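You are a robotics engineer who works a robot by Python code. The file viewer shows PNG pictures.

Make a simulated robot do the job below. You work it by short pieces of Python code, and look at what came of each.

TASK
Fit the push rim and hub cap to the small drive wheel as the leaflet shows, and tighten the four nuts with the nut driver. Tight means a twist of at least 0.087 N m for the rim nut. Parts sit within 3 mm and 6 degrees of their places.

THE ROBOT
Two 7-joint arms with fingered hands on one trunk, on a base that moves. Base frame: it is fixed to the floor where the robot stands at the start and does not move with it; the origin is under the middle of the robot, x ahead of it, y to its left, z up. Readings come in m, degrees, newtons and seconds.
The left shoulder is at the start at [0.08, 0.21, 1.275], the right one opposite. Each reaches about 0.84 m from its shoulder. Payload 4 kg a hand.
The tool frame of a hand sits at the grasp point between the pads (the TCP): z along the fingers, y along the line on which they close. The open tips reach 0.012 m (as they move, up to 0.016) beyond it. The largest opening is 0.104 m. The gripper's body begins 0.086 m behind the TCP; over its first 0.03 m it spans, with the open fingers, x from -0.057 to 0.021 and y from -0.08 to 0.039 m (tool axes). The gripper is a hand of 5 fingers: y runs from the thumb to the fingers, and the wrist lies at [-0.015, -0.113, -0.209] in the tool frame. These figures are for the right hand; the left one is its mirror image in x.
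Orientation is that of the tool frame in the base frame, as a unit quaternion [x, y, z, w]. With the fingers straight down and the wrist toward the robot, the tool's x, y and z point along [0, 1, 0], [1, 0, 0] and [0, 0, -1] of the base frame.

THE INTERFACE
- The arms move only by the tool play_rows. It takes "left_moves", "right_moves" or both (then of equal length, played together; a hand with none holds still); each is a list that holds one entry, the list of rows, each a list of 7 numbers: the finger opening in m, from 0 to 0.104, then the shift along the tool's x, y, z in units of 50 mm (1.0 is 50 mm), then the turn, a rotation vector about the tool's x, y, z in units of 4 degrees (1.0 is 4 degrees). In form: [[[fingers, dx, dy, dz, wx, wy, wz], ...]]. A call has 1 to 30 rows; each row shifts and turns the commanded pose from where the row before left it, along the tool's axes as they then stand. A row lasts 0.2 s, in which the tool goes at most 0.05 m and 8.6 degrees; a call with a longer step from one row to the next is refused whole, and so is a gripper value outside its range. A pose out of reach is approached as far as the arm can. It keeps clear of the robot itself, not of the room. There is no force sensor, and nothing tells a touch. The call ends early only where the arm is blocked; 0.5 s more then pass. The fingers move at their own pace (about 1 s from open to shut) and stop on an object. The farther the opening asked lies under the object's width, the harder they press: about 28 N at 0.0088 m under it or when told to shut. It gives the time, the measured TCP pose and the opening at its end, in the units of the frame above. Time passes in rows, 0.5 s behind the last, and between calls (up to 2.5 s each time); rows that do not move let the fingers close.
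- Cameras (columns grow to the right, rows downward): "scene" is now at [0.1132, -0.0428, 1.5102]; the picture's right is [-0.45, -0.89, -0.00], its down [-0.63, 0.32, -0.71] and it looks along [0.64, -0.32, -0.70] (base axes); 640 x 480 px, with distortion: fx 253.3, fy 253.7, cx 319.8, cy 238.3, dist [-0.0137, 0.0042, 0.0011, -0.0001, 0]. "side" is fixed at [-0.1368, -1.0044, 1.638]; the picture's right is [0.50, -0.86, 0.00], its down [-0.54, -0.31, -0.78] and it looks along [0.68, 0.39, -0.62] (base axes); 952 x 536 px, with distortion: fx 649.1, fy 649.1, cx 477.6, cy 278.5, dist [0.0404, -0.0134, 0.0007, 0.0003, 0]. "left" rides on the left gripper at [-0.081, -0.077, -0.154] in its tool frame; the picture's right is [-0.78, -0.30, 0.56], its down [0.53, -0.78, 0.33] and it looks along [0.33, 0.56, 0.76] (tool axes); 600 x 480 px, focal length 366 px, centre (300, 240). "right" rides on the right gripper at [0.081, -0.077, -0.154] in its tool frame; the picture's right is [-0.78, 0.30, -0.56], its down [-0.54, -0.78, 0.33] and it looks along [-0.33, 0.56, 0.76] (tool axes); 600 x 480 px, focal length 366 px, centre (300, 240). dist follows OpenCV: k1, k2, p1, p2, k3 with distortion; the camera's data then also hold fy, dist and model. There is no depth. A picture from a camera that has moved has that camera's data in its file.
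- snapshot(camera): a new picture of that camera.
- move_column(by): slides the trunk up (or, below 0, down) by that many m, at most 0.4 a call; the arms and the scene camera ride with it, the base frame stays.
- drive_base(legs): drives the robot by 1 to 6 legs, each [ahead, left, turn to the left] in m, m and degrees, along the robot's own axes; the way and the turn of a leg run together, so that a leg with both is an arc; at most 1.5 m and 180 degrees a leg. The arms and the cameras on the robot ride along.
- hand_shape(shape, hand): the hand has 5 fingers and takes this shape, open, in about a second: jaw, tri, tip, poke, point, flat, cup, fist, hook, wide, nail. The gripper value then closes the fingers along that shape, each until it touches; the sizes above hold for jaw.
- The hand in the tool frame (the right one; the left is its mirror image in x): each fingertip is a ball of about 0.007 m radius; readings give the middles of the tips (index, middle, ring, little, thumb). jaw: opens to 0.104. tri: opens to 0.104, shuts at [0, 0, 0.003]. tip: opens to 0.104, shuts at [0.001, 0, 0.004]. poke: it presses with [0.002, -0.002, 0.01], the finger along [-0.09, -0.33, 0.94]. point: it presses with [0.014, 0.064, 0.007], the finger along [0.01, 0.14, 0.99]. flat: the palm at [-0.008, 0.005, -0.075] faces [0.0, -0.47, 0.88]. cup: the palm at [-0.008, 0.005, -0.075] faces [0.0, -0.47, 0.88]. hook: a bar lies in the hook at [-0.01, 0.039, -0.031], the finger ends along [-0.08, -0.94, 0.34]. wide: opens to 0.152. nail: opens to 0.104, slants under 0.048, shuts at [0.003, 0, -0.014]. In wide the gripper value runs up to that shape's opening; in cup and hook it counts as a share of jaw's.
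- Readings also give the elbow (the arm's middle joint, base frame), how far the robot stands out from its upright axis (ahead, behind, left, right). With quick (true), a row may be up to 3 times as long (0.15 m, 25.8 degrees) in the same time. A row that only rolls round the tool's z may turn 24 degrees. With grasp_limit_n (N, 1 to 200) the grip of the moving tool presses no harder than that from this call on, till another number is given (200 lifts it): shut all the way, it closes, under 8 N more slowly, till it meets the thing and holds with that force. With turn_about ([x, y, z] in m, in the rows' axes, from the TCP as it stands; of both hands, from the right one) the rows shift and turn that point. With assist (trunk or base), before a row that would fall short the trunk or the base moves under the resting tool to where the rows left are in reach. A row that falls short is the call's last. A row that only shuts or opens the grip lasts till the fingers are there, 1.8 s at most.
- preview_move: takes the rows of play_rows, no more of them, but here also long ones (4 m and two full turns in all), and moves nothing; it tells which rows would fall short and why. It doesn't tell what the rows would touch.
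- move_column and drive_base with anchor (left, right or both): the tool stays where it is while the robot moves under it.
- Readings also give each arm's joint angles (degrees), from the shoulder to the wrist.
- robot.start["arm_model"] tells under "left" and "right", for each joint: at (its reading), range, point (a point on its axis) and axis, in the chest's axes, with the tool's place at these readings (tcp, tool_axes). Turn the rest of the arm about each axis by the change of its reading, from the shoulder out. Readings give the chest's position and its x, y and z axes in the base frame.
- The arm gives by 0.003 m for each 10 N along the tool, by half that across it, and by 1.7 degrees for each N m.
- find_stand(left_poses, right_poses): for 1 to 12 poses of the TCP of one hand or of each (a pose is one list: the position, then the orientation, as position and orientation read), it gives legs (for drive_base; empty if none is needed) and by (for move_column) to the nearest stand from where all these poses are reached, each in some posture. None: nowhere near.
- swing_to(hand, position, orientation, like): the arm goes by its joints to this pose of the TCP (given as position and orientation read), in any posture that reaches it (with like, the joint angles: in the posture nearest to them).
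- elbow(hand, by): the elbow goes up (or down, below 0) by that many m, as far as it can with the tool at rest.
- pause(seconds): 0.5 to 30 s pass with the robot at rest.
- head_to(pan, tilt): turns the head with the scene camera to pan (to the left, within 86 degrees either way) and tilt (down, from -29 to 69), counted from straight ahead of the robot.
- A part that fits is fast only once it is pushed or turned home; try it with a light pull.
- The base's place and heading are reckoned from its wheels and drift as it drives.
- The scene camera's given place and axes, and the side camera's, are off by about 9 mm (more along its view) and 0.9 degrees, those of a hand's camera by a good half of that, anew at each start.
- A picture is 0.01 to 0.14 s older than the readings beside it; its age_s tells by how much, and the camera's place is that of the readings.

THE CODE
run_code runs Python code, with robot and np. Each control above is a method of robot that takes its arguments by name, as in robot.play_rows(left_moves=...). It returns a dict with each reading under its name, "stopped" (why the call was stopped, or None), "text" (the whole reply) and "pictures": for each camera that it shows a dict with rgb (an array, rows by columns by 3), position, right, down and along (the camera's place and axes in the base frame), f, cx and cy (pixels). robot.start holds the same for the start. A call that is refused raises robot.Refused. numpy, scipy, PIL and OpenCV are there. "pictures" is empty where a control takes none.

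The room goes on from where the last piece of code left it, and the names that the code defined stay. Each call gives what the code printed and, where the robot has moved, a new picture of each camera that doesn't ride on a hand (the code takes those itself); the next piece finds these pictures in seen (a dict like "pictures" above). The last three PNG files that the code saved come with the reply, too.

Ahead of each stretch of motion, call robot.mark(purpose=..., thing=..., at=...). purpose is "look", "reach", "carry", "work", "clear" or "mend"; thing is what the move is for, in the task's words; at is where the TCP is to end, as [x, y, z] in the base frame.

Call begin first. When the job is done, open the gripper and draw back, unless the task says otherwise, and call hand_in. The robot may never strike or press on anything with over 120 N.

Request:
begin()

```text
The code runs in /workdir/runs/start0.
t: 0.0
left_position: [0.537, -0.0473, 1.1694]
left_orientation: [0.707, 0.707, 0.0, -0.002]
left_width: 0.1034
left_shape: jaw
left_fingertips: [[-0.0064, 0.0585, 0.0026], [0.0104, 0.059, 0.0044], [0.028, 0.0599, 0.0002], [0.0434, 0.0574, -0.0191], [-0.0001, -0.0591, 0.0015]]
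left_joint angles: [-31.6, 63.8, -5.2, 80.9, -17.0, -112.5, 24.1]
left_elbow: [0.3032, 0.0751, 1.1237]
right_position: [0.1666, -0.4686, 1.0797]
right_orientation: [0.708, 0.706, 0.001, -0.001]
right_width: 0.1035
right_shape: jaw
right_fingertips: [[0.0059, 0.0589, 0.0028], [-0.0105, 0.0594, 0.0041], [-0.0276, 0.0589, -0.0003], [-0.043, 0.0575, -0.019], [0.0006, -0.0596, 0.0008]]
right_joint angles: [-35.0, -56.1, 118.6, 118.3, 92.2, -98.4, -33.2]
right_elbow: [-0.1302, -0.3356, 1.1003]
trunk travel left (down, up): [-0.65, 0.19]
robot x, y, heading: [0.0006, 0.0016, 0.1]
stands out: [0.613, 0.27, 0.297, 0.532]
chest position: [0.0018, -0.0011, 1.2757]
chest axes: [[1.0, 0.0, -0.0014], [0.0, 1.0, 0.0015], [0.0014, -0.0015, 1.0]]
head pan, tilt: [-26.5, 44.7]
at 0 s; pictures: scene, side
```

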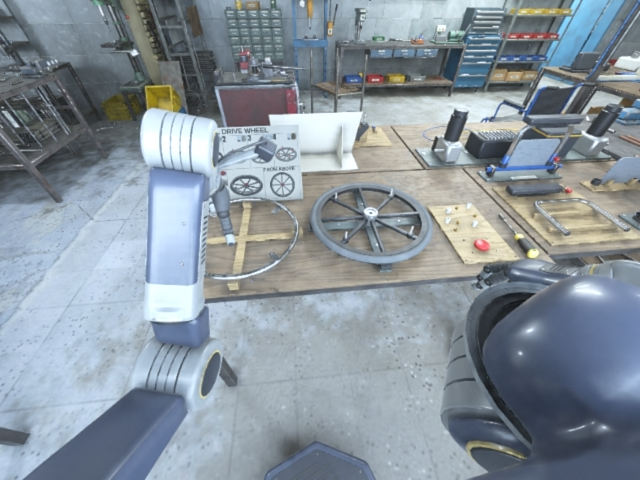

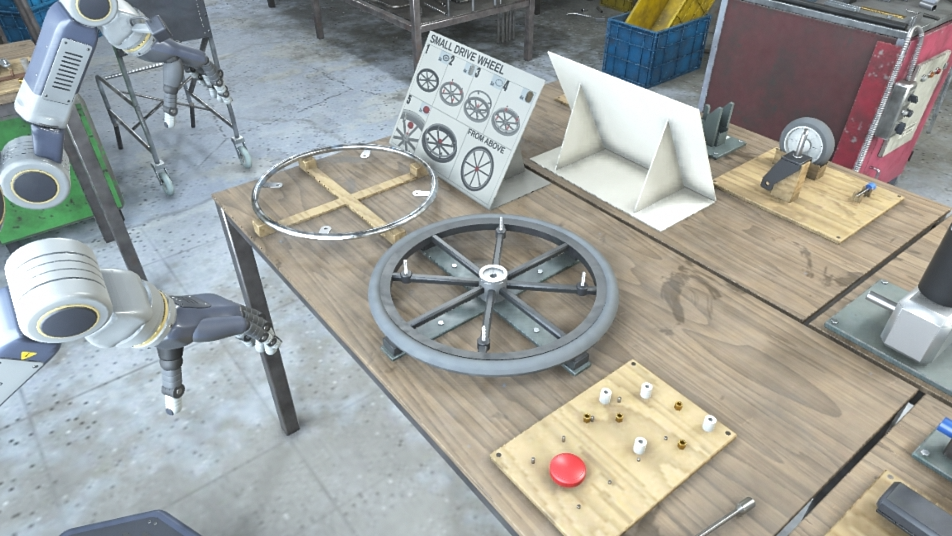

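```python
import numpy as np, cv2, json
from PIL import Image
print(robot.start.keys())
for k,v in robot.start.items():
    if k not in('pictures','text'): print(k, v)
for c,p in robot.start['pictures'].items():
    print(c,{k:(v if k!='rgb' else v.shape) for k,v in p.items()})
P={}
for c in ['left','right']:
    r=robot.snapshot(camera=c); P[c]=r['pictures'][c]
    print(c,{k:(v if k!='rgb' else v.shape) for k,v in P[c].items()})
    Image.fromarray(P[c]['rgb']).save(f'{c}.png')
s=robot.start['pictures']['side']['rgb']
Image.fromarray(s[20:220,380:560]).resize((900,1000),Image.LANCZOS).save('leaf.png')
```

```text
dict_keys(['stopped', 'text', 't', 'left_position', 'left_orientation', 'left_width', 'left_shape', 'left_fingertips', 'left_joint angles', 'left_elbow', 'right_position', 'right_orientation', 'right_width', 'right_shape', 'right_fingertips', 'right_joint angles', 'right_elbow', 'trunk travel left (down, up)', 'robot x, y, heading', 'stands out', 'chest position', 'chest axes', 'head pan, tilt', 'pictures', 'arm_model'])
stopped None
t 0.0
left_position [0.537, -0.0473, 1.1694]
left_orientation [0.707, 0.707, 0.0, -0.002]
left_width 0.1034
left_shape jaw
left_fingertips [[-0.0064, 0.0585, 0.0026], [0.0104, 0.059, 0.0044], [0.028, 0.0599, 0.0002], [0.0434, 0.0574, -0.0191], [-0.0001, -0.0591, 0.0015]]
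left_joint angles [-31.6, 63.8, -5.2, 80.9, -17.0, -112.5, 24.1]
left_elbow [0.3032, 0.0751, 1.1237]
right_position [0.1666, -0.4686, 1.0797]
right_orientation [0.708, 0.706, 0.001, -0.001]
right_width 0.1035
right_shape jaw
right_fingertips [[0.0059, 0.0589, 0.0028], [-0.0105, 0.0594, 0.0041], [-0.0276, 0.0589, -0.0003], [-0.043, 0.0575, -0.019], [0.0006, -0.0596, 0.0008]]
right_joint angles [-35.0, -56.1, 118.6, 118.3, 92.2, -98.4, -33.2]
right_elbow [-0.1302, -0.3356, 1.1003]
trunk travel left (down, up) [-0.65, 0.19]
robot x, y, heading [0.0006, 0.0016, 0.1]
stands out [0.613, 0.27, 0.297, 0.532]
chest position [0.0018, -0.0011, 1.2757]
chest axes [[1.0, 0.0, -0.0014], [0.0, 1.0, 0.0015], [0.0014, -0.0015, 1.0]]
head pan, tilt [-26.5, 44.7]
arm_model {'left': {'at': [-31.58, 63.81, -5.18, 80.94, -16.96, -112.5, 24.1], 'range': [[-107.0, 107.0], [-66.0, 124.0], [-147.0, 147.0], [2.0, 147.0], [-164.0, 164.0], [-115.0, 115.0], [-172.0, 172.0]], 'point': [[0.0781, 0.2121, 0.0699], [0.0782, 0.2119, -0.0001], [0.1471, 0.1696, -0.0397], [0.3012, 0.0769, -0.1499], [0.3296, 0.0491, -0.0602], [0.4199, -0.0276, 0.1059], [0.4621, -0.0277, 0.05]], 'axis': [[-0.0014, 0.0015, 1.0], [-0.5237, -0.8519, 0.0006], [-0.7651, 0.4706, 0.4396], [-0.5553, -0.8277, -0.0805], [-0.4423, 0.376, -0.8142], [-0.3258, -0.9132, -0.2447], [-0.6027, 0.0012, 0.7979]], 'slides': [False, False, False, False, False, False, False], 'tcp': [0.5336, -0.0429, -0.1032], 'tool_axes': [[-0.0001, 1.0, -0.0016], [1.0, 0.0001, 0.0011], [0.0011, -0.0016, -1.0]]}, 'right': {'at': [-34.99, -56.1, 118.64, 118.3, 92.19, -98.39, -33.19], 'range': [[-107.0, 107.0], [-66.0, 124.0], [-147.0, 147.0], [2.0, 147.0], [-164.0, 164.0], [-115.0, 115.0], [-172.0, 172.0]], 'point': [[0.0781, -0.2079, 0.0705], [0.0782, -0.2081, 0.0005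], [0.0171, -0.251, -0.0497], [-0.1312, -0.3337, -0.1748], [-0.067, -0.369, -0.1096], [0.0496, -0.4795, 0.0161], [0.0918, -0.4795, -0.0398]], 'axis': [[0.0014, -0.0015, -1.0], [0.5734, -0.8192, 0.002], [-0.6792, -0.4768, -0.5579], [-0.6768, 0.113, 0.7274], [0.5718, -0.5415, 0.6162], [-0.4374, -0.8368, -0.3294], [0.6031, -0.0013, -0.7977]], 'slides': [False, False, False, False, False, False, False], 'tcp': [0.1634, -0.4648, -0.193], 'tool_axes': [[0.0009, 1.0, -0.0009], [1.0, -0.0009, 0.0016], [0.0016, -0.0009, -1.0]]}}
scene {'position': array([ 0.1132, -0.0428,  1.5102]), 'right': array([-4.466e-01, -8.947e-01, -8.000e-04]), 'down': array([-0.6299,  0.315 , -0.71  ]), 'along': array([ 0.6355, -0.3166, -0.7042]), 'f': 253.3, 'cx': 319.8, 'cy': 238.3, 'fy': 253.7, 'dist': array([-0.0137,  0.0042,  0.0011, -0.0001,  0.    ]), 'model': 'radial', 'age_s': 0.037, 'rgb': (480, 640, 3)}
right {'position': array([ 0.0897, -0.3865,  1.2344]), 'right': array([ 0.2963, -0.7773,  0.5551]), 'down': array([-0.7771, -0.534 , -0.333 ]), 'along': array([ 0.5553, -0.3327, -0.7622]), 'f': 366.3, 'cx': 300.0, 'cy': 240.0, 'age_s': 0.046, 'rgb': (480, 600, 3)}
left {'position': array([ 0.4612, -0.1281,  1.3251]), 'right': array([-0.2962, -0.775 , -0.5581]), 'down': array([-0.7776,  0.535 , -0.3303]), 'along': array([ 0.5546,  0.3362, -0.7611]), 'f': 366.3, 'cx': 300.0, 'cy': 240.0, 'age_s': 0.031, 'rgb': (480, 600, 3)}
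side {'position': array([-0.1368, -1.0044,  1.638 ]), 'right': array([ 0.5035, -0.864 ,  0.    ]), 'down': array([-0.5368, -0.3128, -0.7836]), 'along': array([ 0.677 ,  0.3945, -0.6213]), 'f': 649.1, 'cx': 477.6, 'cy': 278.5, 'fy': 649.1, 'dist': array([ 0.0404, -0.0134,  0.0007,  0.0003,  0.    ]), 'model': 'radial', 'age_s': 0.095, 'rgb': (536, 952, 3)}
left {'position': array([ 0.4612, -0.1281,  1.3251]), 'right': array([-0.2962, -0.775 , -0.5581]), 'down': array([-0.7776,  0.535 , -0.3303]), 'along': array([ 0.5546,  0.3362, -0.7611]), 'f': 366.3, 'cx': 300.0, 'cy': 240.0, 'age_s': 0.031, 'rgb': (480, 600, 3)}
right {'position': array([ 0.0897, -0.3865,  1.2344]), 'right': array([ 0.2963, -0.7773,  0.5551]), 'down': array([-0.7771, -0.534 , -0.333 ]), 'along': array([ 0.5553, -0.3327, -0.7622]), 'f': 366.3, 'cx': 300.0, 'cy': 240.0, 'age_s': 0.046, 'rgb': (480, 600, 3)}
at 0 s; pictures: left.png, right.png, leaf.png
```

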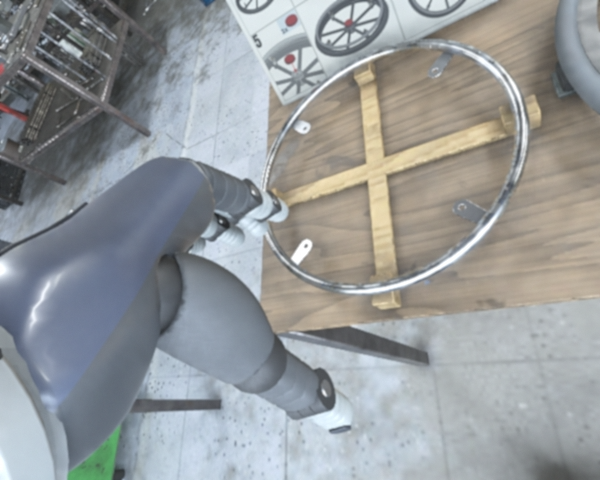

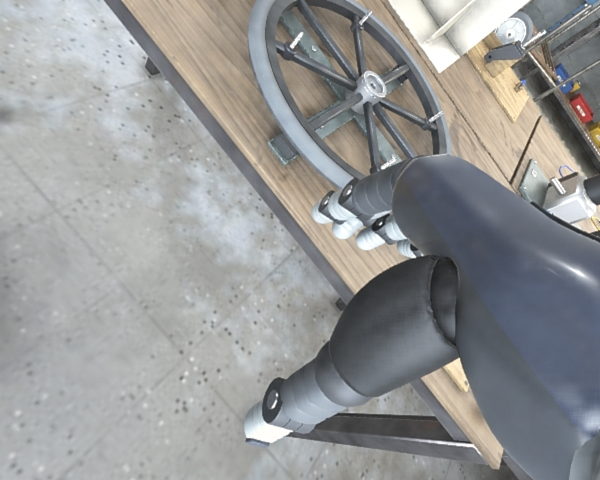

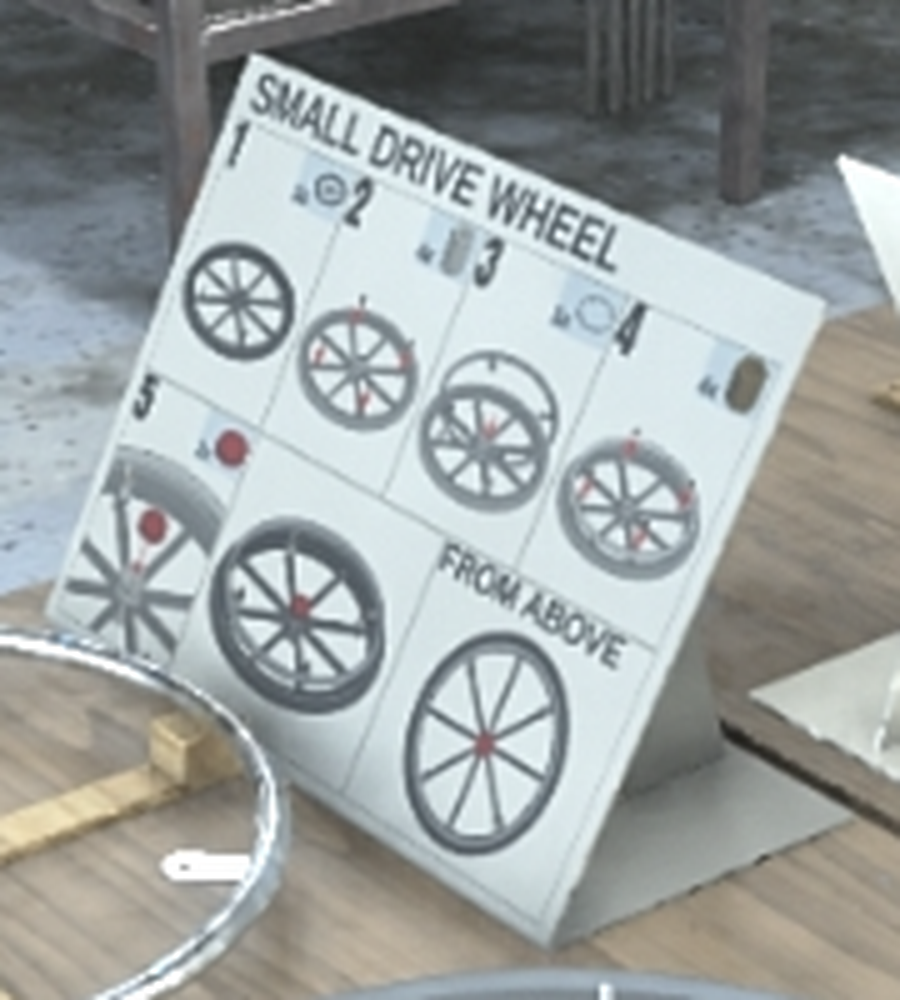

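```python
from scipy.spatial.transform import Rotation as Rot
from scipy.optimize import least_squares
np.set_printoptions(precision=4,suppress=True,linewidth=150)
def K(p): return np.array([[p['f'],0,p['cx']],[0,p.get('fy',p['f']),p['cy']],[0,0,1.]])
def D(p): return np.array(p.get('dist',np.zeros(5)),float)
def RC(p): 
    M=np.array([p['right'],p['down'],p['along']],float); u,s,vt=np.linalg.svd(M); return u@vt
def ray(p,uv):
    n=cv2.undistortPoints(np.array([[uv]],float),K(p),D(p))[0,0]
    d=RC(p).T@np.array([n[0],n[1],1]); return np.array(p['position'],float),d/np.linalg.norm(d)
def onz(p,uv,z):
    o,d=ray(p,uv); return o+d*(z-o[2])/d[2]
def proj(p,X):
    X=np.atleast_2d(np.array(X,float)); Xc=(X-np.array(p['position']))@RC(p).T
    return cv2.projectPoints(Xc,np.zeros(3),np.zeros(3),K(p),D(p))[0][:,0,:]
def tri(obs):
    A=np.zeros((3,3));b=np.zeros(3)
    for p,uv in obs:
        o,d=ray(p,uv);M=np.eye(3)-np.outer(d,d);A+=M;b+=M@o
    X=np.linalg.solve(A,b)
    return X,[np.round(proj(p,X)[0]-uv,1) for p,uv in obs]
def crop(p,x0,y0,x1,y1,s,name,pts=None,grid=10,ret=False):
    im=p['rgb'] if isinstance(p,dict) else p
    c=cv2.resize(im[y0:y1,x0:x1],None,fx=s,fy=s,interpolation=cv2.INTER_CUBIC).copy()
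    if grid:
        for x in range((x0//grid+1)*grid,x1,grid):
            X=int((x-x0+.5)*s); cv2.line(c,(X,0),(X,6),(255,255,0),1); 
            if x%(2*grid)==0: cv2.putText(c,str(x),(X-12,18),0,.4,(255,0,0),1)
        for y in range((y0//grid+1)*grid,y1,grid):
            Y=int((y-y0+.5)*s); cv2.line(c,(0,Y),(6,Y),(255,255,0),1); 
            if y%(2*grid)==0: cv2.putText(c,str(y),(8,Y+4),0,.4,(255,0,0),1)
    if pts is not None:
        for u,v in np.atleast_2d(pts):
            cv2.circle(c,(int(round((u-x0+.5)*s)),int(round((v-y0+.5)*s))),2,(255,0,255),-1)
    if ret: return c
    Image.fromarray(c).save(name)
S0=robot.start['pictures']['side']; C0=robot.start['pictures']['scene']; L0=P['left']; R0=P['right']
crop(S0,480,350,770,536,4,'a.png')
crop(S0,360,200,630,390,4,'b.png')
crop(C0,300,170,560,280,5,'c.png')
```

```text
at 0 s; pictures: a.png, b.png, c.png
```

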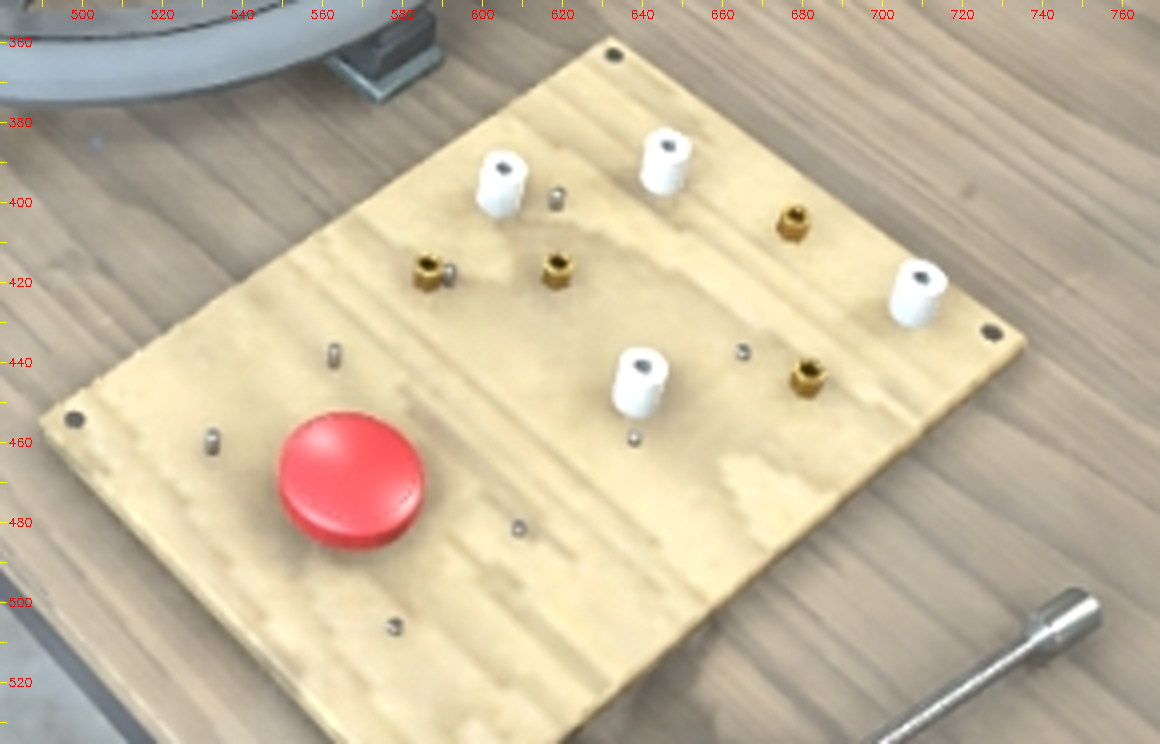

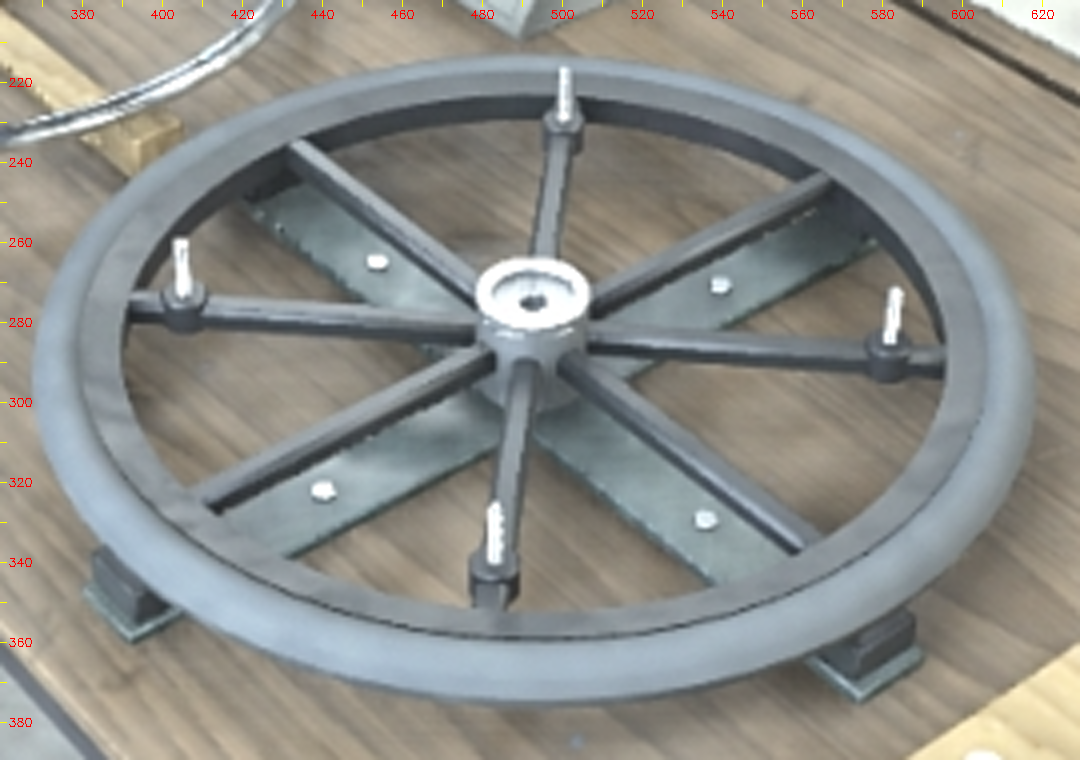

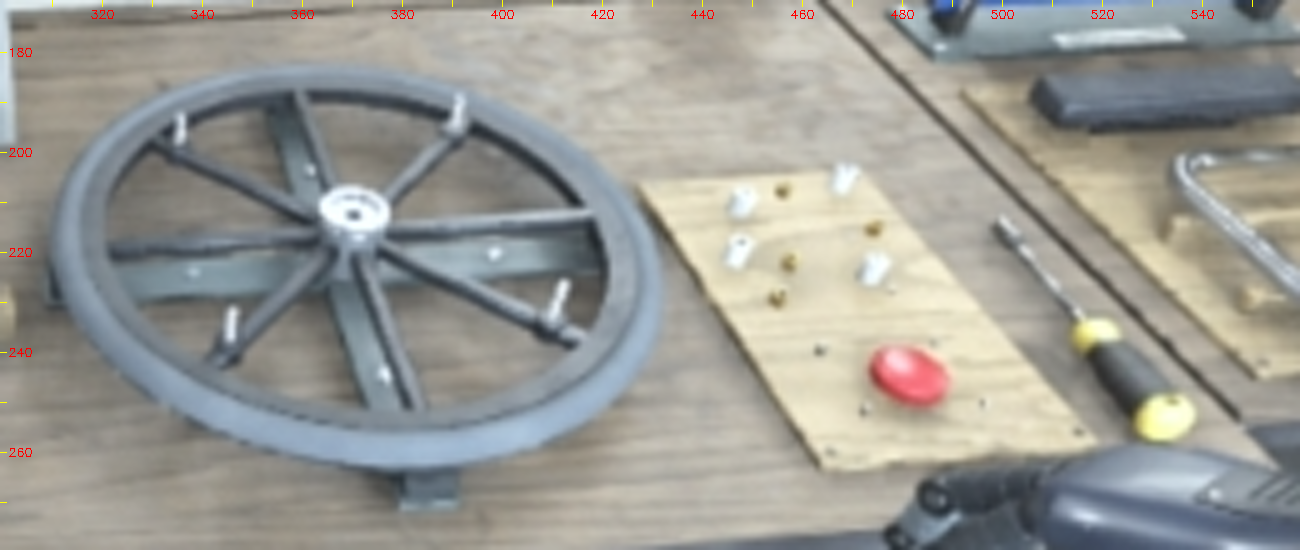

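```python
pairs={'stud++':((500.3,216.8),(335.3,193)),'stud+-':((583.2,271.8),(391,189)),'stud--':((482.8,326),(412,226)),'stud-+':((404.2,259.5),(345.6,231.3)),
'hubhole':((492.3,274.5),(370,212)),
'sp1':((605,391),(447.4,217.8)),'sp2':((646,385.5),(448,208)),'sp3':((709.3,418.2),(468.5,203.5)),'sp4':((639.5,440.5),(474.5,221.3)),
'n1':((586,415.3),(455,228.5)),'n2':((618.6,415),(457,221.3)),'n3':((678,403),(456,207)),'n4':((681.3,441.6),(474,214.6)),
'cap':((567,468),(481.3,244)),'b1':((632.5,362.5),(429.5,207.5)),'b2':((497.7,453.8),(465.3,259.7)),'sock':((751,500),(499.5,213.5)),
'bolt1':((453.3,264.3),(338,223.6)),'bolt2':((539,270.2),(361.3,203.3)),'bolt3':((535.5,329),(398,219.8)),'bolt4':((439.8,321.7),(376,244))}
for k,(a,b) in pairs.items():
    print(k,*tri([(S0,a),(C0,b)]))
crop(S0,230,130,460,260,5,'a.png')
crop(L0,250,20,560,320,3,'b.png')
crop(R0,240,0,470,200,4,'c.png')
```

```text
stud++ [ 0.8527 -0.4823  0.915 ] [array([ 0.4, -1. ]), array([0.1, 0.5])]
stud+- [ 0.7705 -0.7001  0.9159] [array([ 0.9, -2.3]), array([0.2, 1.1])]
stud-- [ 0.5489 -0.6176  0.921 ] [array([ 1.6, -3. ]), array([0.4, 1.6])]
stud-+ [ 0.6324 -0.4003  0.9192] [array([ 0.9, -1.8]), array([0.3, 1.1])]
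hubhole [ 0.7003 -0.5505  0.8985] [array([ 1.1, -2.4]), array([0.3, 1.2])]
sp1 [ 0.5661 -0.8293  0.8664] [array([ 1.4, -2.8]), array([0.3, 1.2])]
sp2 [ 0.6113 -0.8806  0.8651] [array([ 1.4, -2.9]), array([0.3, 1.2])]
sp3 [ 0.5964 -0.9836  0.8641] [array([ 1.3, -2.8]), array([0.3, 1.1])]
sp4 [ 0.503  -0.9075  0.8662] [array([ 1.8, -3.4]), array([0.4, 1.4])]
n1 [ 0.5144 -0.8201  0.8559] [array([ 1.5, -2.8]), array([0.4, 1.2])]
n2 [ 0.5423 -0.8625  0.8538] [array([ 1.5, -2.9]), array([0.4, 1.2])]
n3 [ 0.6122 -0.9336  0.8525] [array([ 1.2, -2.4]), array([0.3, 1. ])]
n4 [ 0.5423 -0.9594  0.8528] [array([ 1.4, -2.9]), array([0.3, 1.1])]
cap [ 0.4099 -0.8349  0.8605] [array([ 1.9, -3.3]), array([0.5, 1.4])]
b1 [ 0.6672 -0.8409  0.8445] [array([ 0.9, -1.8]), array([0.2, 0.8])]
b2 [ 0.3883 -0.7356  0.8499] [array([ 1.9, -3. ]), array([0.6, 1.4])]
sock [ 0.5025 -1.0687  0.846 ] [array([ 2.1, -4.3]), array([0.5, 1.5])]
bolt1 [ 0.743  -0.4373  0.8509] [array([ 1. , -2.1]), array([0.3, 1.2])]
bolt2 [ 0.8158 -0.5934  0.8479] [array([ 0.9, -2.1]), array([0.2, 1. ])]
bolt3 [ 0.6576 -0.664   0.8485] [array([ 1.3, -2.6]), array([0.3, 1.3])]
bolt4 [ 0.5864 -0.5064  0.8493] [array([ 1.3, -2.3]), array([0.4, 1.3])]
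at 0 s; pictures: a.png, b.png, c.png
```

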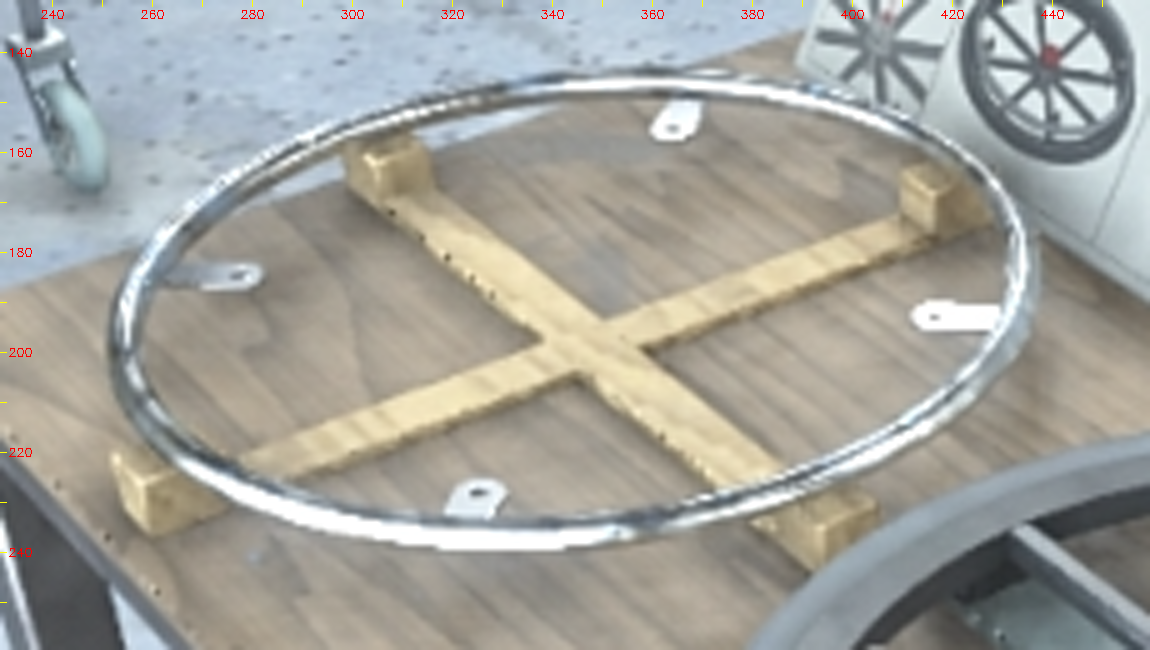

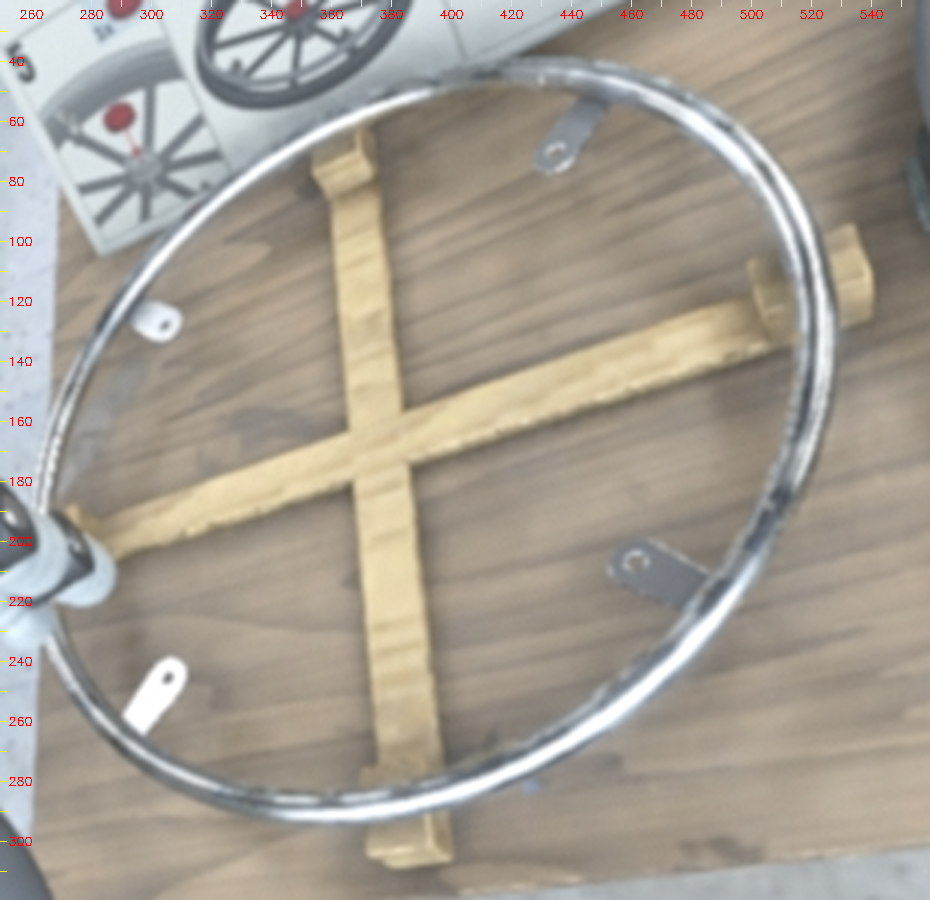

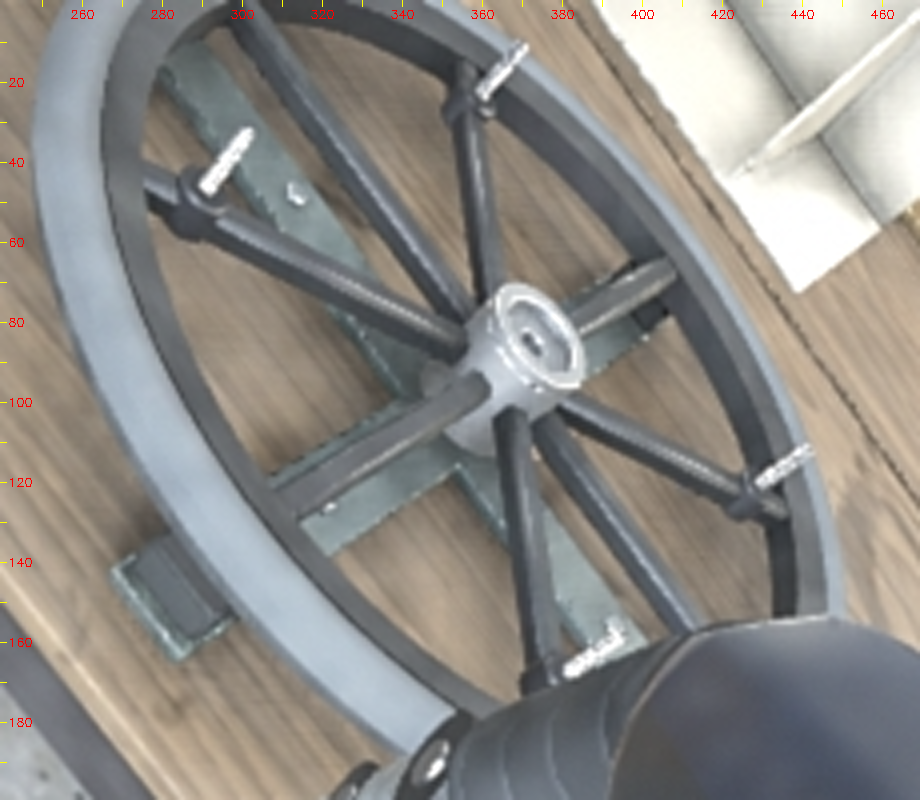

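```python
import time
A0=np.radians(-20.5); FW=np.array([np.cos(A0),np.sin(A0),0]); LF=np.array([-np.sin(A0),np.cos(A0),0]); UP=np.array([0,0,1.])
def tf(X): X=np.array(X); return np.array([X@FW,X@LF,X[2]])
def ft(f,l,z): return f*FW+l*LF+z*UP
for k,a,b in [('h++',(364,155),(304,127.5)),('h+-',(416,192.6),(434,71)),('h--',(325,227.8),(461,206)),('h-+',(276.8,184.3),(305,245))]:
    X,e=tri([(S0,a),(L0,b)]); print(k,X,tf(X),e)
for k,a,b,c in [('++',(500.3,216.8),(335.3,193),(370,11)),('+-',(583.2,271.8),(391,189),(441,112)),('-+',(404.2,259.5),(345.6,231.3),(301,32.5))]:
    X,e=tri([(S0,a),(C0,b),(R0,c)]); print(k,X,tf(X),e)
for uv in [(210,299),(350,288),(470,278)]: print('edge',tf(onz(C0,uv,.84)))
for uv in [(213,196),(400,410),(510,530)]: print('edge side',tf(onz(S0,uv,.84)))
print('handle',tf(onz(C0,(533,253),.857)),tf(onz(C0,(518,235.5),.857)),tf(onz(C0,(499.5,213.5),.848)))
for z in(.2,.3,.4): print('base',onz(C0,(318,442),z))
print('leg',tf(onz(S0,(291,433),0)),tf(onz(C0,(232,385),0)))
def Rdown(yaw=0):
    # tool z down; yaw (deg, ccw from above) relative to the table's forward
    return Rot.from_euler('z',np.degrees(A0)+yaw,degrees=True).as_matrix()@np.array([[0,1,0],[1,0,0],[0,0,-1.]])
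AM=robot.start['arm_model']
def fk(h,q):
    m=AM[h]; R=np.eye(3); t=np.zeros(3); pts=[]
    for i in range(7):
        a=np.array(m['axis'][i]);a=a/np.linalg.norm(a);p=np.array(m['point'][i])
        pts.append(R@p+t)
        Ri=Rot.from_rotvec(a*np.radians(q[i]-m['at'][i])).as_matrix()
        t=t+R@(p-Ri@p); R=R@Ri
    return R@np.array(m['tcp'])+t, R@np.array(m['tool_axes']).T, pts
def ik(h,p,R,q0,w=0.002):
    rg=np.array(AM[h]['range']); mid=rg.mean(1); half=(rg[:,1]-rg[:,0])/2
    def f(q):
        a,B,_=fk(h,q)
        return np.r_[(a-p)*10,Rot.from_matrix(B@R.T).as_rotvec()*2,w*((q-mid)/half)**3*5]
    r=least_squares(f,np.clip(q0,rg[:,0]+3,rg[:,1]-3),bounds=(rg[:,0]+2,rg[:,1]-2),x_scale=30,max_nfev=60)
    return r.x,np.linalg.norm(r.fun[:6])
def to_chest(stand,pT,R):
    # stand=(fwd,left,chest z) with the table's heading
    Rz=Rot.from_euler('z',A0).as_matrix()
    return np.array(pT)-np.array(stand),Rz.T@R
st=(0.30,-0.25,1.275)
for nm,h,pT in [('sp3','right',(.903,-.712,.855)),('s++','right',(.968,-.153,.92)),('s+-','right',(.968,-.386,.92)),('s--','right',(.73,-.386,.92)),('s-+','right',(.73,-.153,.92)),('ringR','right',(.78,-.03,.88)),('ringL','left',(.78,.37,.88)),('drv','right',(.67,-.825,.855))]:
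    out=[];q=np.array([0,0,0,80,0,-60,0.])
    for yaw in range(-120,181,30):
        best=None
        for q0 in (q,np.array(AM[h]['at'])):
            qq,e=ik(h,*to_chest(st,pT,Rdown(yaw)),q0)
            if best is None or e<best[1]: best=(qq,e)
            if e<.01: break
        q=best[0]
        if best[1]<.01: out.append(yaw)
    print(nm,out)
```

```text
h++ [ 0.9962 -0.0161  0.8685] [0.9388 0.3338 0.8685] [array([ 0.8, -1.6]), array([1.1, 2.2])]
h+- [ 0.9063 -0.2354  0.8709] [0.9314 0.097  0.8709] [array([ 0.7, -1.3]), array([0.8, 2.1])]
h-- [ 0.6899 -0.1522  0.8702] [0.6996 0.099  0.8702] [array([ 1. , -0.8]), array([0.4, 2.1])]
h-+ [0.7796 0.0709 0.8646] [0.7055 0.3394 0.8646] [array([ 1. , -0.7]), array([0.3, 1.7])]
++ [ 0.8501 -0.4847  0.9195] [ 0.966  -0.1563  0.9195] [array([ 0.8, -1.9]), array([ 1. , -0.2]), array([-3.2,  0.4])]
+- [ 0.7672 -0.7023  0.92  ] [ 0.9646 -0.3891  0.92  ] [array([ 1.6, -2.8]), array([1.3, 0.5]), array([-3. , -0.7])]
-+ [ 0.632  -0.4018  0.9209] [ 0.7327 -0.155   0.9209] [array([ 1.3, -2.2]), array([0.8, 0.7]), array([-2., -0.])]
edge [0.5688 0.2879 0.84  ]
edge [ 0.5632 -0.1419  0.84  ]
edge [ 0.5595 -0.5381  0.84  ]
edge side [0.5782 0.423  0.84  ]
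edge side [ 0.5554 -0.39    0.84  ]
edge side [ 0.5548 -0.6514  0.84  ]
handle [ 0.6262 -0.8004  0.857 ] [ 0.7134 -0.8057  0.857 ] [ 0.852  -0.8264  0.848 ]
base [ 0.2473 -0.1005  0.2   ]
base [ 0.237  -0.0961  0.3   ]
base [ 0.2268 -0.0917  0.4   ]
leg [0.5922 0.3794 0.    ] [0.5764 0.4263 0.    ]
sp3 [-90, -60, -30, 0, 30]
s++ [0, 30, 60]
s+- [-60, -30, 0, 30, 60]
s-- [-120, -90, -60, -30, 0, 30, 60, 90, 120, 180]
s-+ [-120, -90, -60, -30, 0, 30, 60, 90, 120, 150, 180]
ringR [-30, 0, 30, 60, 90]
ringL [-30, 0, 30, 60, 90, 120]
drv [-120, -90, -60, -30, 0, 30, 60, 180]
at 0 s; pictures: none, as the robot has not moved
```

```python
_M={h:dict(a=np.array([np.array(a)/np.linalg.norm(a) for a in AM[h]['axis']]),p=np.array(AM[h]['point']),at=np.array(AM[h]['at']),rg=np.array(AM[h]['range']),tcp=np.array(AM[h]['tcp']),R=Rot.from_matrix(np.array(AM[h]['tool_axes']).T).as_matrix()) for h in AM}
def rv(v): return cv2.Rodrigues(np.array(v,float))[0]
def lg(R): return Rot.from_matrix(R).as_rotvec()
def fkJ(h,q):
    m=_M[h];R=np.eye(3);t=np.zeros(3);Pp=[];Aa=[]
    for i in range(7):
        p=m['p'][i];Pp.append(R@p+t);Aa.append(R@m['a'][i])
        Ri=rv(m['a'][i]*np.radians(q[i]-m['at'][i]));t=t+R@(p-Ri@p);R=R@Ri
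    x=R@m['tcp']+t;Pp=np.array(Pp);Aa=np.array(Aa)
    return x,R@m['R'],np.vstack([np.cross(Aa,x-Pp).T,Aa.T]),Pp
def ik2(h,p,R,q0,it=25):
    m=_M[h];q=np.array(q0,float);rg=m['rg'];mid=rg.mean(1);half=(rg[:,1]-rg[:,0])/2
    for k in range(it):
        x,B,J,_=fkJ(h,q);e=np.r_[p-x,lg(R@B.T)*.3];J=J.copy();J[3:]*=.3
        s=(q-mid)/half;W=np.diag(1/(1+(3*s**8)*10))
        Ji=W@J.T@np.linalg.inv(J@W@J.T+1e-5*np.eye(6))
        dq=Ji@e+(np.eye(7)-Ji@J)@(-.15*s**5)*(k<it-6)
        dq*=min(1,.3/(np.abs(dq).max()+1e-9));q=np.clip(q+np.degrees(dq),rg[:,0]+3,rg[:,1]-3)
    x,B,_,_=fkJ(h,q);return q,np.linalg.norm(np.r_[p-x,lg(R@B.T)*.3])
Rz=lambda d:rv([0,0,np.radians(d)]);Ry=lambda d:rv([0,np.radians(d),0]);Rx=lambda d:rv([np.radians(d),0,0])
RD=np.array([[0,1,0],[1,0,0],[0,0,-1.]])
def yawrange(h,pc,Rg,y0s=(0,45,-45,90)):
    best=None
    for y0 in y0s:
      for q0 in ([0,0,0,80,0,-60,0.],[0,30,60,90,60,-80,0],[0,30,-60,90,-60,-80,0]):
        q,e=ik2(h,pc,Rz(y0)@Rg,q0,40)
        if e>.002: continue
        lim=[]
        for sg in(-1,1):
            qq=q;y=y0
            while abs(y-y0)<300:
                q2,e=ik2(h,pc,Rz(y+sg*10)@Rg,qq,12)
                if e>.002 or np.abs(q2-qq).max()>45:break
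                qq=q2;y+=sg*10
            lim.append(y)
        if best is None or lim[1]-lim[0]>best[1]-best[0]:best=lim
      if best: break
    return best
t0=time.time()
for cz in(1.275,1.46):
  for th in(0,25,45,90,-35,-90):
    Rg=RD@Ry(th)   # driver axis in tool = (-sin th,0,cos th)
    print(cz,th,[yawrange('right',np.array([f-.33,l+.22,1.10-cz]),Rg) for f,l in((.966,-.156),(.966,-.389),(.732,-.389),(.732,-.156))],round(time.time()-t0))
```

```text
1.275 0 [[-50, 90], [-100, 100], [-200, 120], [-120, 180]] 3
1.275 25 [[-90, 50], [-130, 50], [-60, 260], [-120, 130]] 7
1.275 45 [[-100, 40], [-140, 40], [-30, 100], [-120, 110]] 10
1.275 90 [[-100, 30], [-130, 20], [-150, 60], [-110, 80]] 12
1.275 -35 [[0, 140], [-40, 140], [-120, 80], [-50, 130]] 16
1.275 -90 [[25, 155], [-10, 120], [-50, 150], [0, 100]] 18
1.46 0 [[-40, 80], [-90, 90], [-200, 230], [-140, 230]] 22
1.46 25 [[-80, 40], [-120, 40], [-130, 300], [-120, 160]] 27
1.46 45 [[-80, 30], [-120, 20], [-140, 290], [-110, 100]] 31
1.46 90 [[-70, 0], [-105, -5], [-100, 50], [-70, 60]] 33
1.46 -35 [[15, 125], [-30, 130], [-290, 130], [-60, 200]] 37
1.46 -90 [[45, 125], [15, 125], [-40, 100], [15, 105]] 39
at 0 s; pictures: none, as the robot has not moved
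```

```python
ST={'r':robot.start}
def upd(r): ST['r']=r; return r
def pose(h,r=None):
    r=r or ST['r']; return np.array(r[h+'_position'],float),Rot.from_quat(r[h+'_orientation']).as_matrix()
PICS={}
def snap(c,name,save=None):
    r=upd(robot.snapshot(camera=c)); p=dict(r['pictures'][c]); p['cam']=c
    p['read']={k:v for k,v in r.items() if k not in('pictures','text')}
    PICS[name]=p
    if save: Image.fromarray(p['rgb']).save(save)
    return p
robot.mark(purpose='reach',thing='spacers and small drive wheel',at=ft(.507,-.69,1.08).tolist())
r=upd(robot.drive_base(legs=[[0.2966,-0.2784,-20.5]]))
print(r['text'])
print(tf(np.r_[r['robot x, y, heading'][:2],0]))
snap('left','L1','a.png');snap('right','R1','b.png');snap('scene','C1');snap('side','S1');
```

```text
t: 3.1
left_position: [0.7237, -0.5556, 1.1702]
left_orientation: [0.822, 0.569, 0.0, -0.001]
left_width: 0.1034
left_shape: jaw
left_fingertips: [[-0.0064, 0.0585, 0.0026], [0.0104, 0.059, 0.0044], [0.028, 0.0599, 0.0002], [0.0434, 0.0574, -0.0191], [-0.0001, -0.0591, 0.0015]]
left_joint angles: [-31.6, 63.9, -5.2, 80.9, -17.0, -112.6, 24.1]
left_elbow: [0.5509, -0.3615, 1.1235]
right_position: [0.2294, -0.82, 1.0798]
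right_orientation: [0.823, 0.568, 0.0, -0.001]
right_width: 0.1035
right_shape: jaw
right_fingertips: [[0.0059, 0.0589, 0.0028], [-0.0105, 0.0594, 0.0041], [-0.0276, 0.0589, -0.0003], [-0.043, 0.0575, -0.019], [0.0006, -0.0596, 0.0008]]
right_joint angles: [-35.0, -56.2, 118.7, 118.3, 92.3, -98.4, -33.2]
right_elbow: [-0.002, -0.5913, 1.1011]
trunk travel left (down, up): [-0.65, 0.19]
robot x, y, heading: [0.2396, -0.3272, -20.7]
stands out: [0.613, 0.27, 0.297, 0.532]
chest position: [0.2411, -0.3263, 1.2752]
chest axes: [[0.9359, -0.3524, -0.0014], [0.3524, 0.9359, 0.0016], [0.0007, -0.002, 1.0]]
head pan, tilt: [-26.5, 44.7]
[ 0.339  -0.2226  0.    ]
at 3 s; pictures: scene, side, a.png, b.png
```

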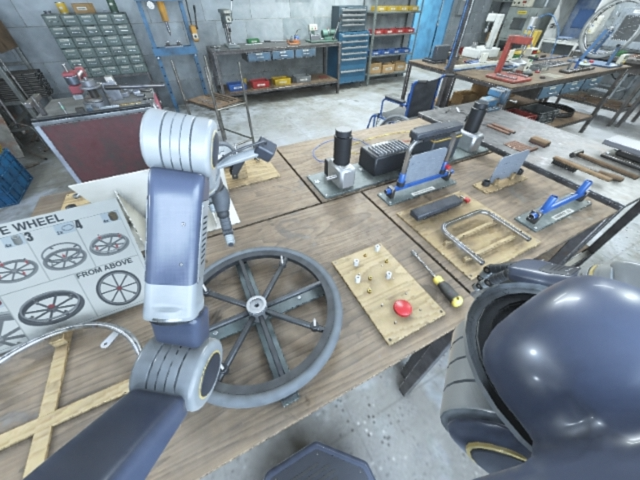

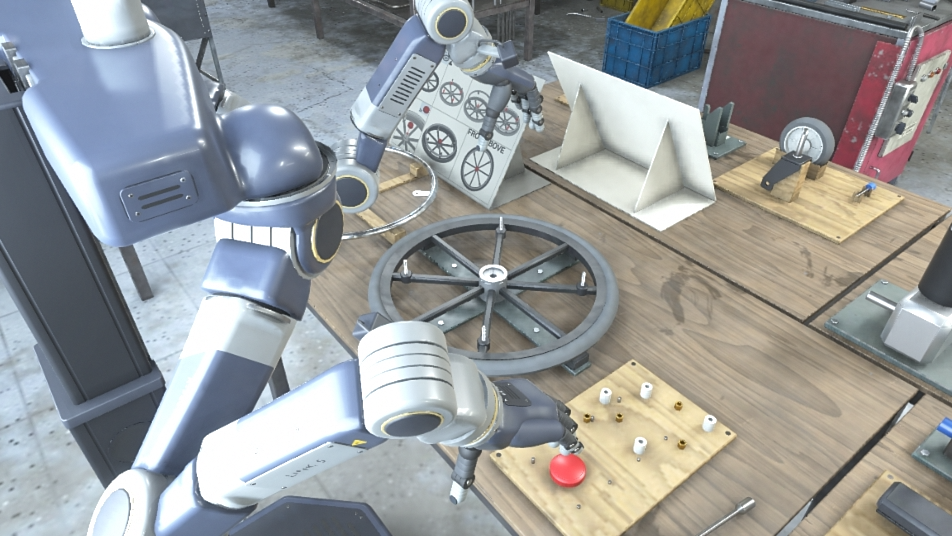

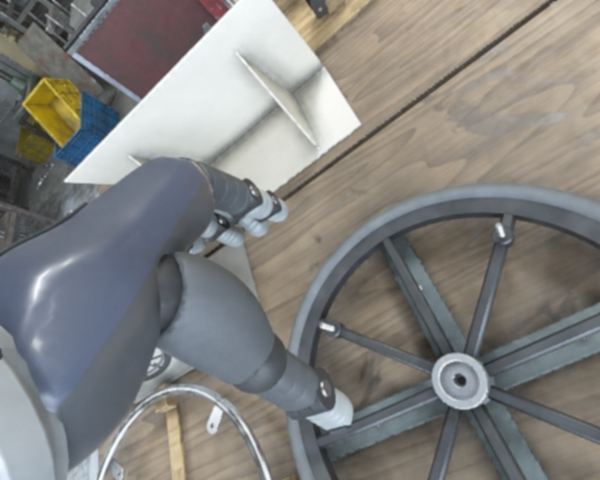

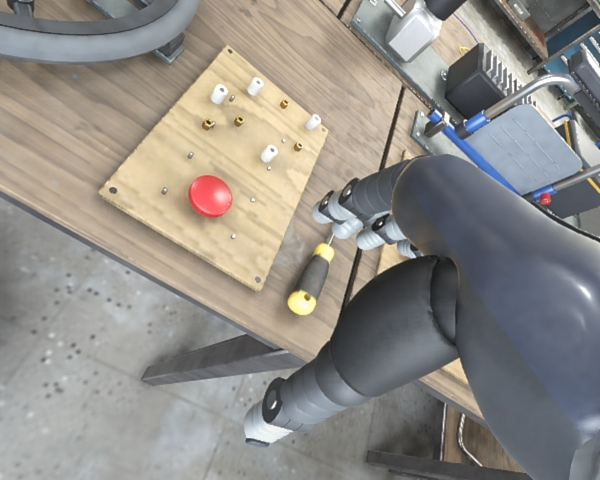

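```python
for nm,p,c in [('S0',S0,'side'),('C0',C0,'scene'),('L0',L0,'left'),('R0',R0,'right')]:
    p=dict(p);p['cam']=c;p['read']={k:v for k,v in robot.start.items() if k not in('pictures','text','arm_model')};PICS[nm]=p
for n in['L0','L1','R0','R1']:
    p=PICS[n];x,R=pose(p['cam'],p['read']);print(n,R.T@(p['position']-x),(RC(p)@R).ravel())
crop(PICS['R1'],95,35,345,325,4,'a.png')
crop(PICS['C1'],325,235,475,350,7,'b.png')
crop(PICS['C1'],0,190,160,360,6,'c.png')
```

```text
L0 [-0.0804 -0.0762 -0.1557] [-0.7766 -0.2946  0.5568  0.5341 -0.7767  0.334   0.334   0.5568  0.7605]
Traceback (most recent call last):
  File "code7", line 5, in <module>
    p=PICS[n];x,R=pose(p['cam'],p['read']);print(n,R.T@(p['position']-x),(RC(p)@R).ravel())
                  ~~~~^^^^^^^^^^^^^^^^^^^^
  File "code6", line 5, in pose
    r=r or ST['r']; return np.array(r[h+'_position'],float),Rot.from_quat(r[h+'_orientation']).as_matrix()
                                    ~^^^^^^^^^^^^^^^
KeyError: 'left_position'
at 3 s; pictures: none, as the robot has not moved
```

```python
print(PICS['L1']['read'])
ST['r']=r
def snap(c,name,save=None):
    rr=robot.snapshot(camera=c); p=dict(rr['pictures'][c]); p['cam']=c
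    p['read']={k:v for k,v in ST['r'].items() if k not in('pictures','text','arm_model')}
    PICS[name]=p
    if save: Image.fromarray(p['rgb']).save(save)
    return p
for n in['L1','R1','C1','S1']: PICS[n]['read']={k:v for k,v in r.items() if k not in('pictures','text')}
for n in['L0','L1','R0','R1']:
    p=PICS[n];x,R=pose(p['cam'],p['read']);print(n,R.T@(p['position']-x),(RC(p)@R).ravel())
crop(PICS['R1'],95,35,345,325,4,'a.png')
crop(PICS['C1'],325,235,475,350,7,'b.png')
crop(PICS['C1'],0,190,160,360,6,'c.png')
```

```text
{'stopped': None, 'taken': ''}
L0 [-0.0804 -0.0762 -0.1557] [-0.7766 -0.2946  0.5568  0.5341 -0.7767  0.334   0.334   0.5568  0.7605]
L1 [-0.0815 -0.0741 -0.1554] [-0.7744 -0.2974  0.5585  0.5363 -0.7768  0.3301  0.3357  0.5551  0.761 ]
R0 [ 0.0823 -0.0771 -0.1545] [-0.7748  0.2985 -0.5573 -0.5372 -0.7756  0.3315 -0.3333  0.5562  0.7613]
R1 [ 0.0807 -0.0761 -0.1551] [-0.7764  0.2988 -0.5549 -0.5357 -0.7766  0.3315 -0.3319  0.5547  0.763 ]
at 3 s; pictures: a.png, b.png, c.png
```

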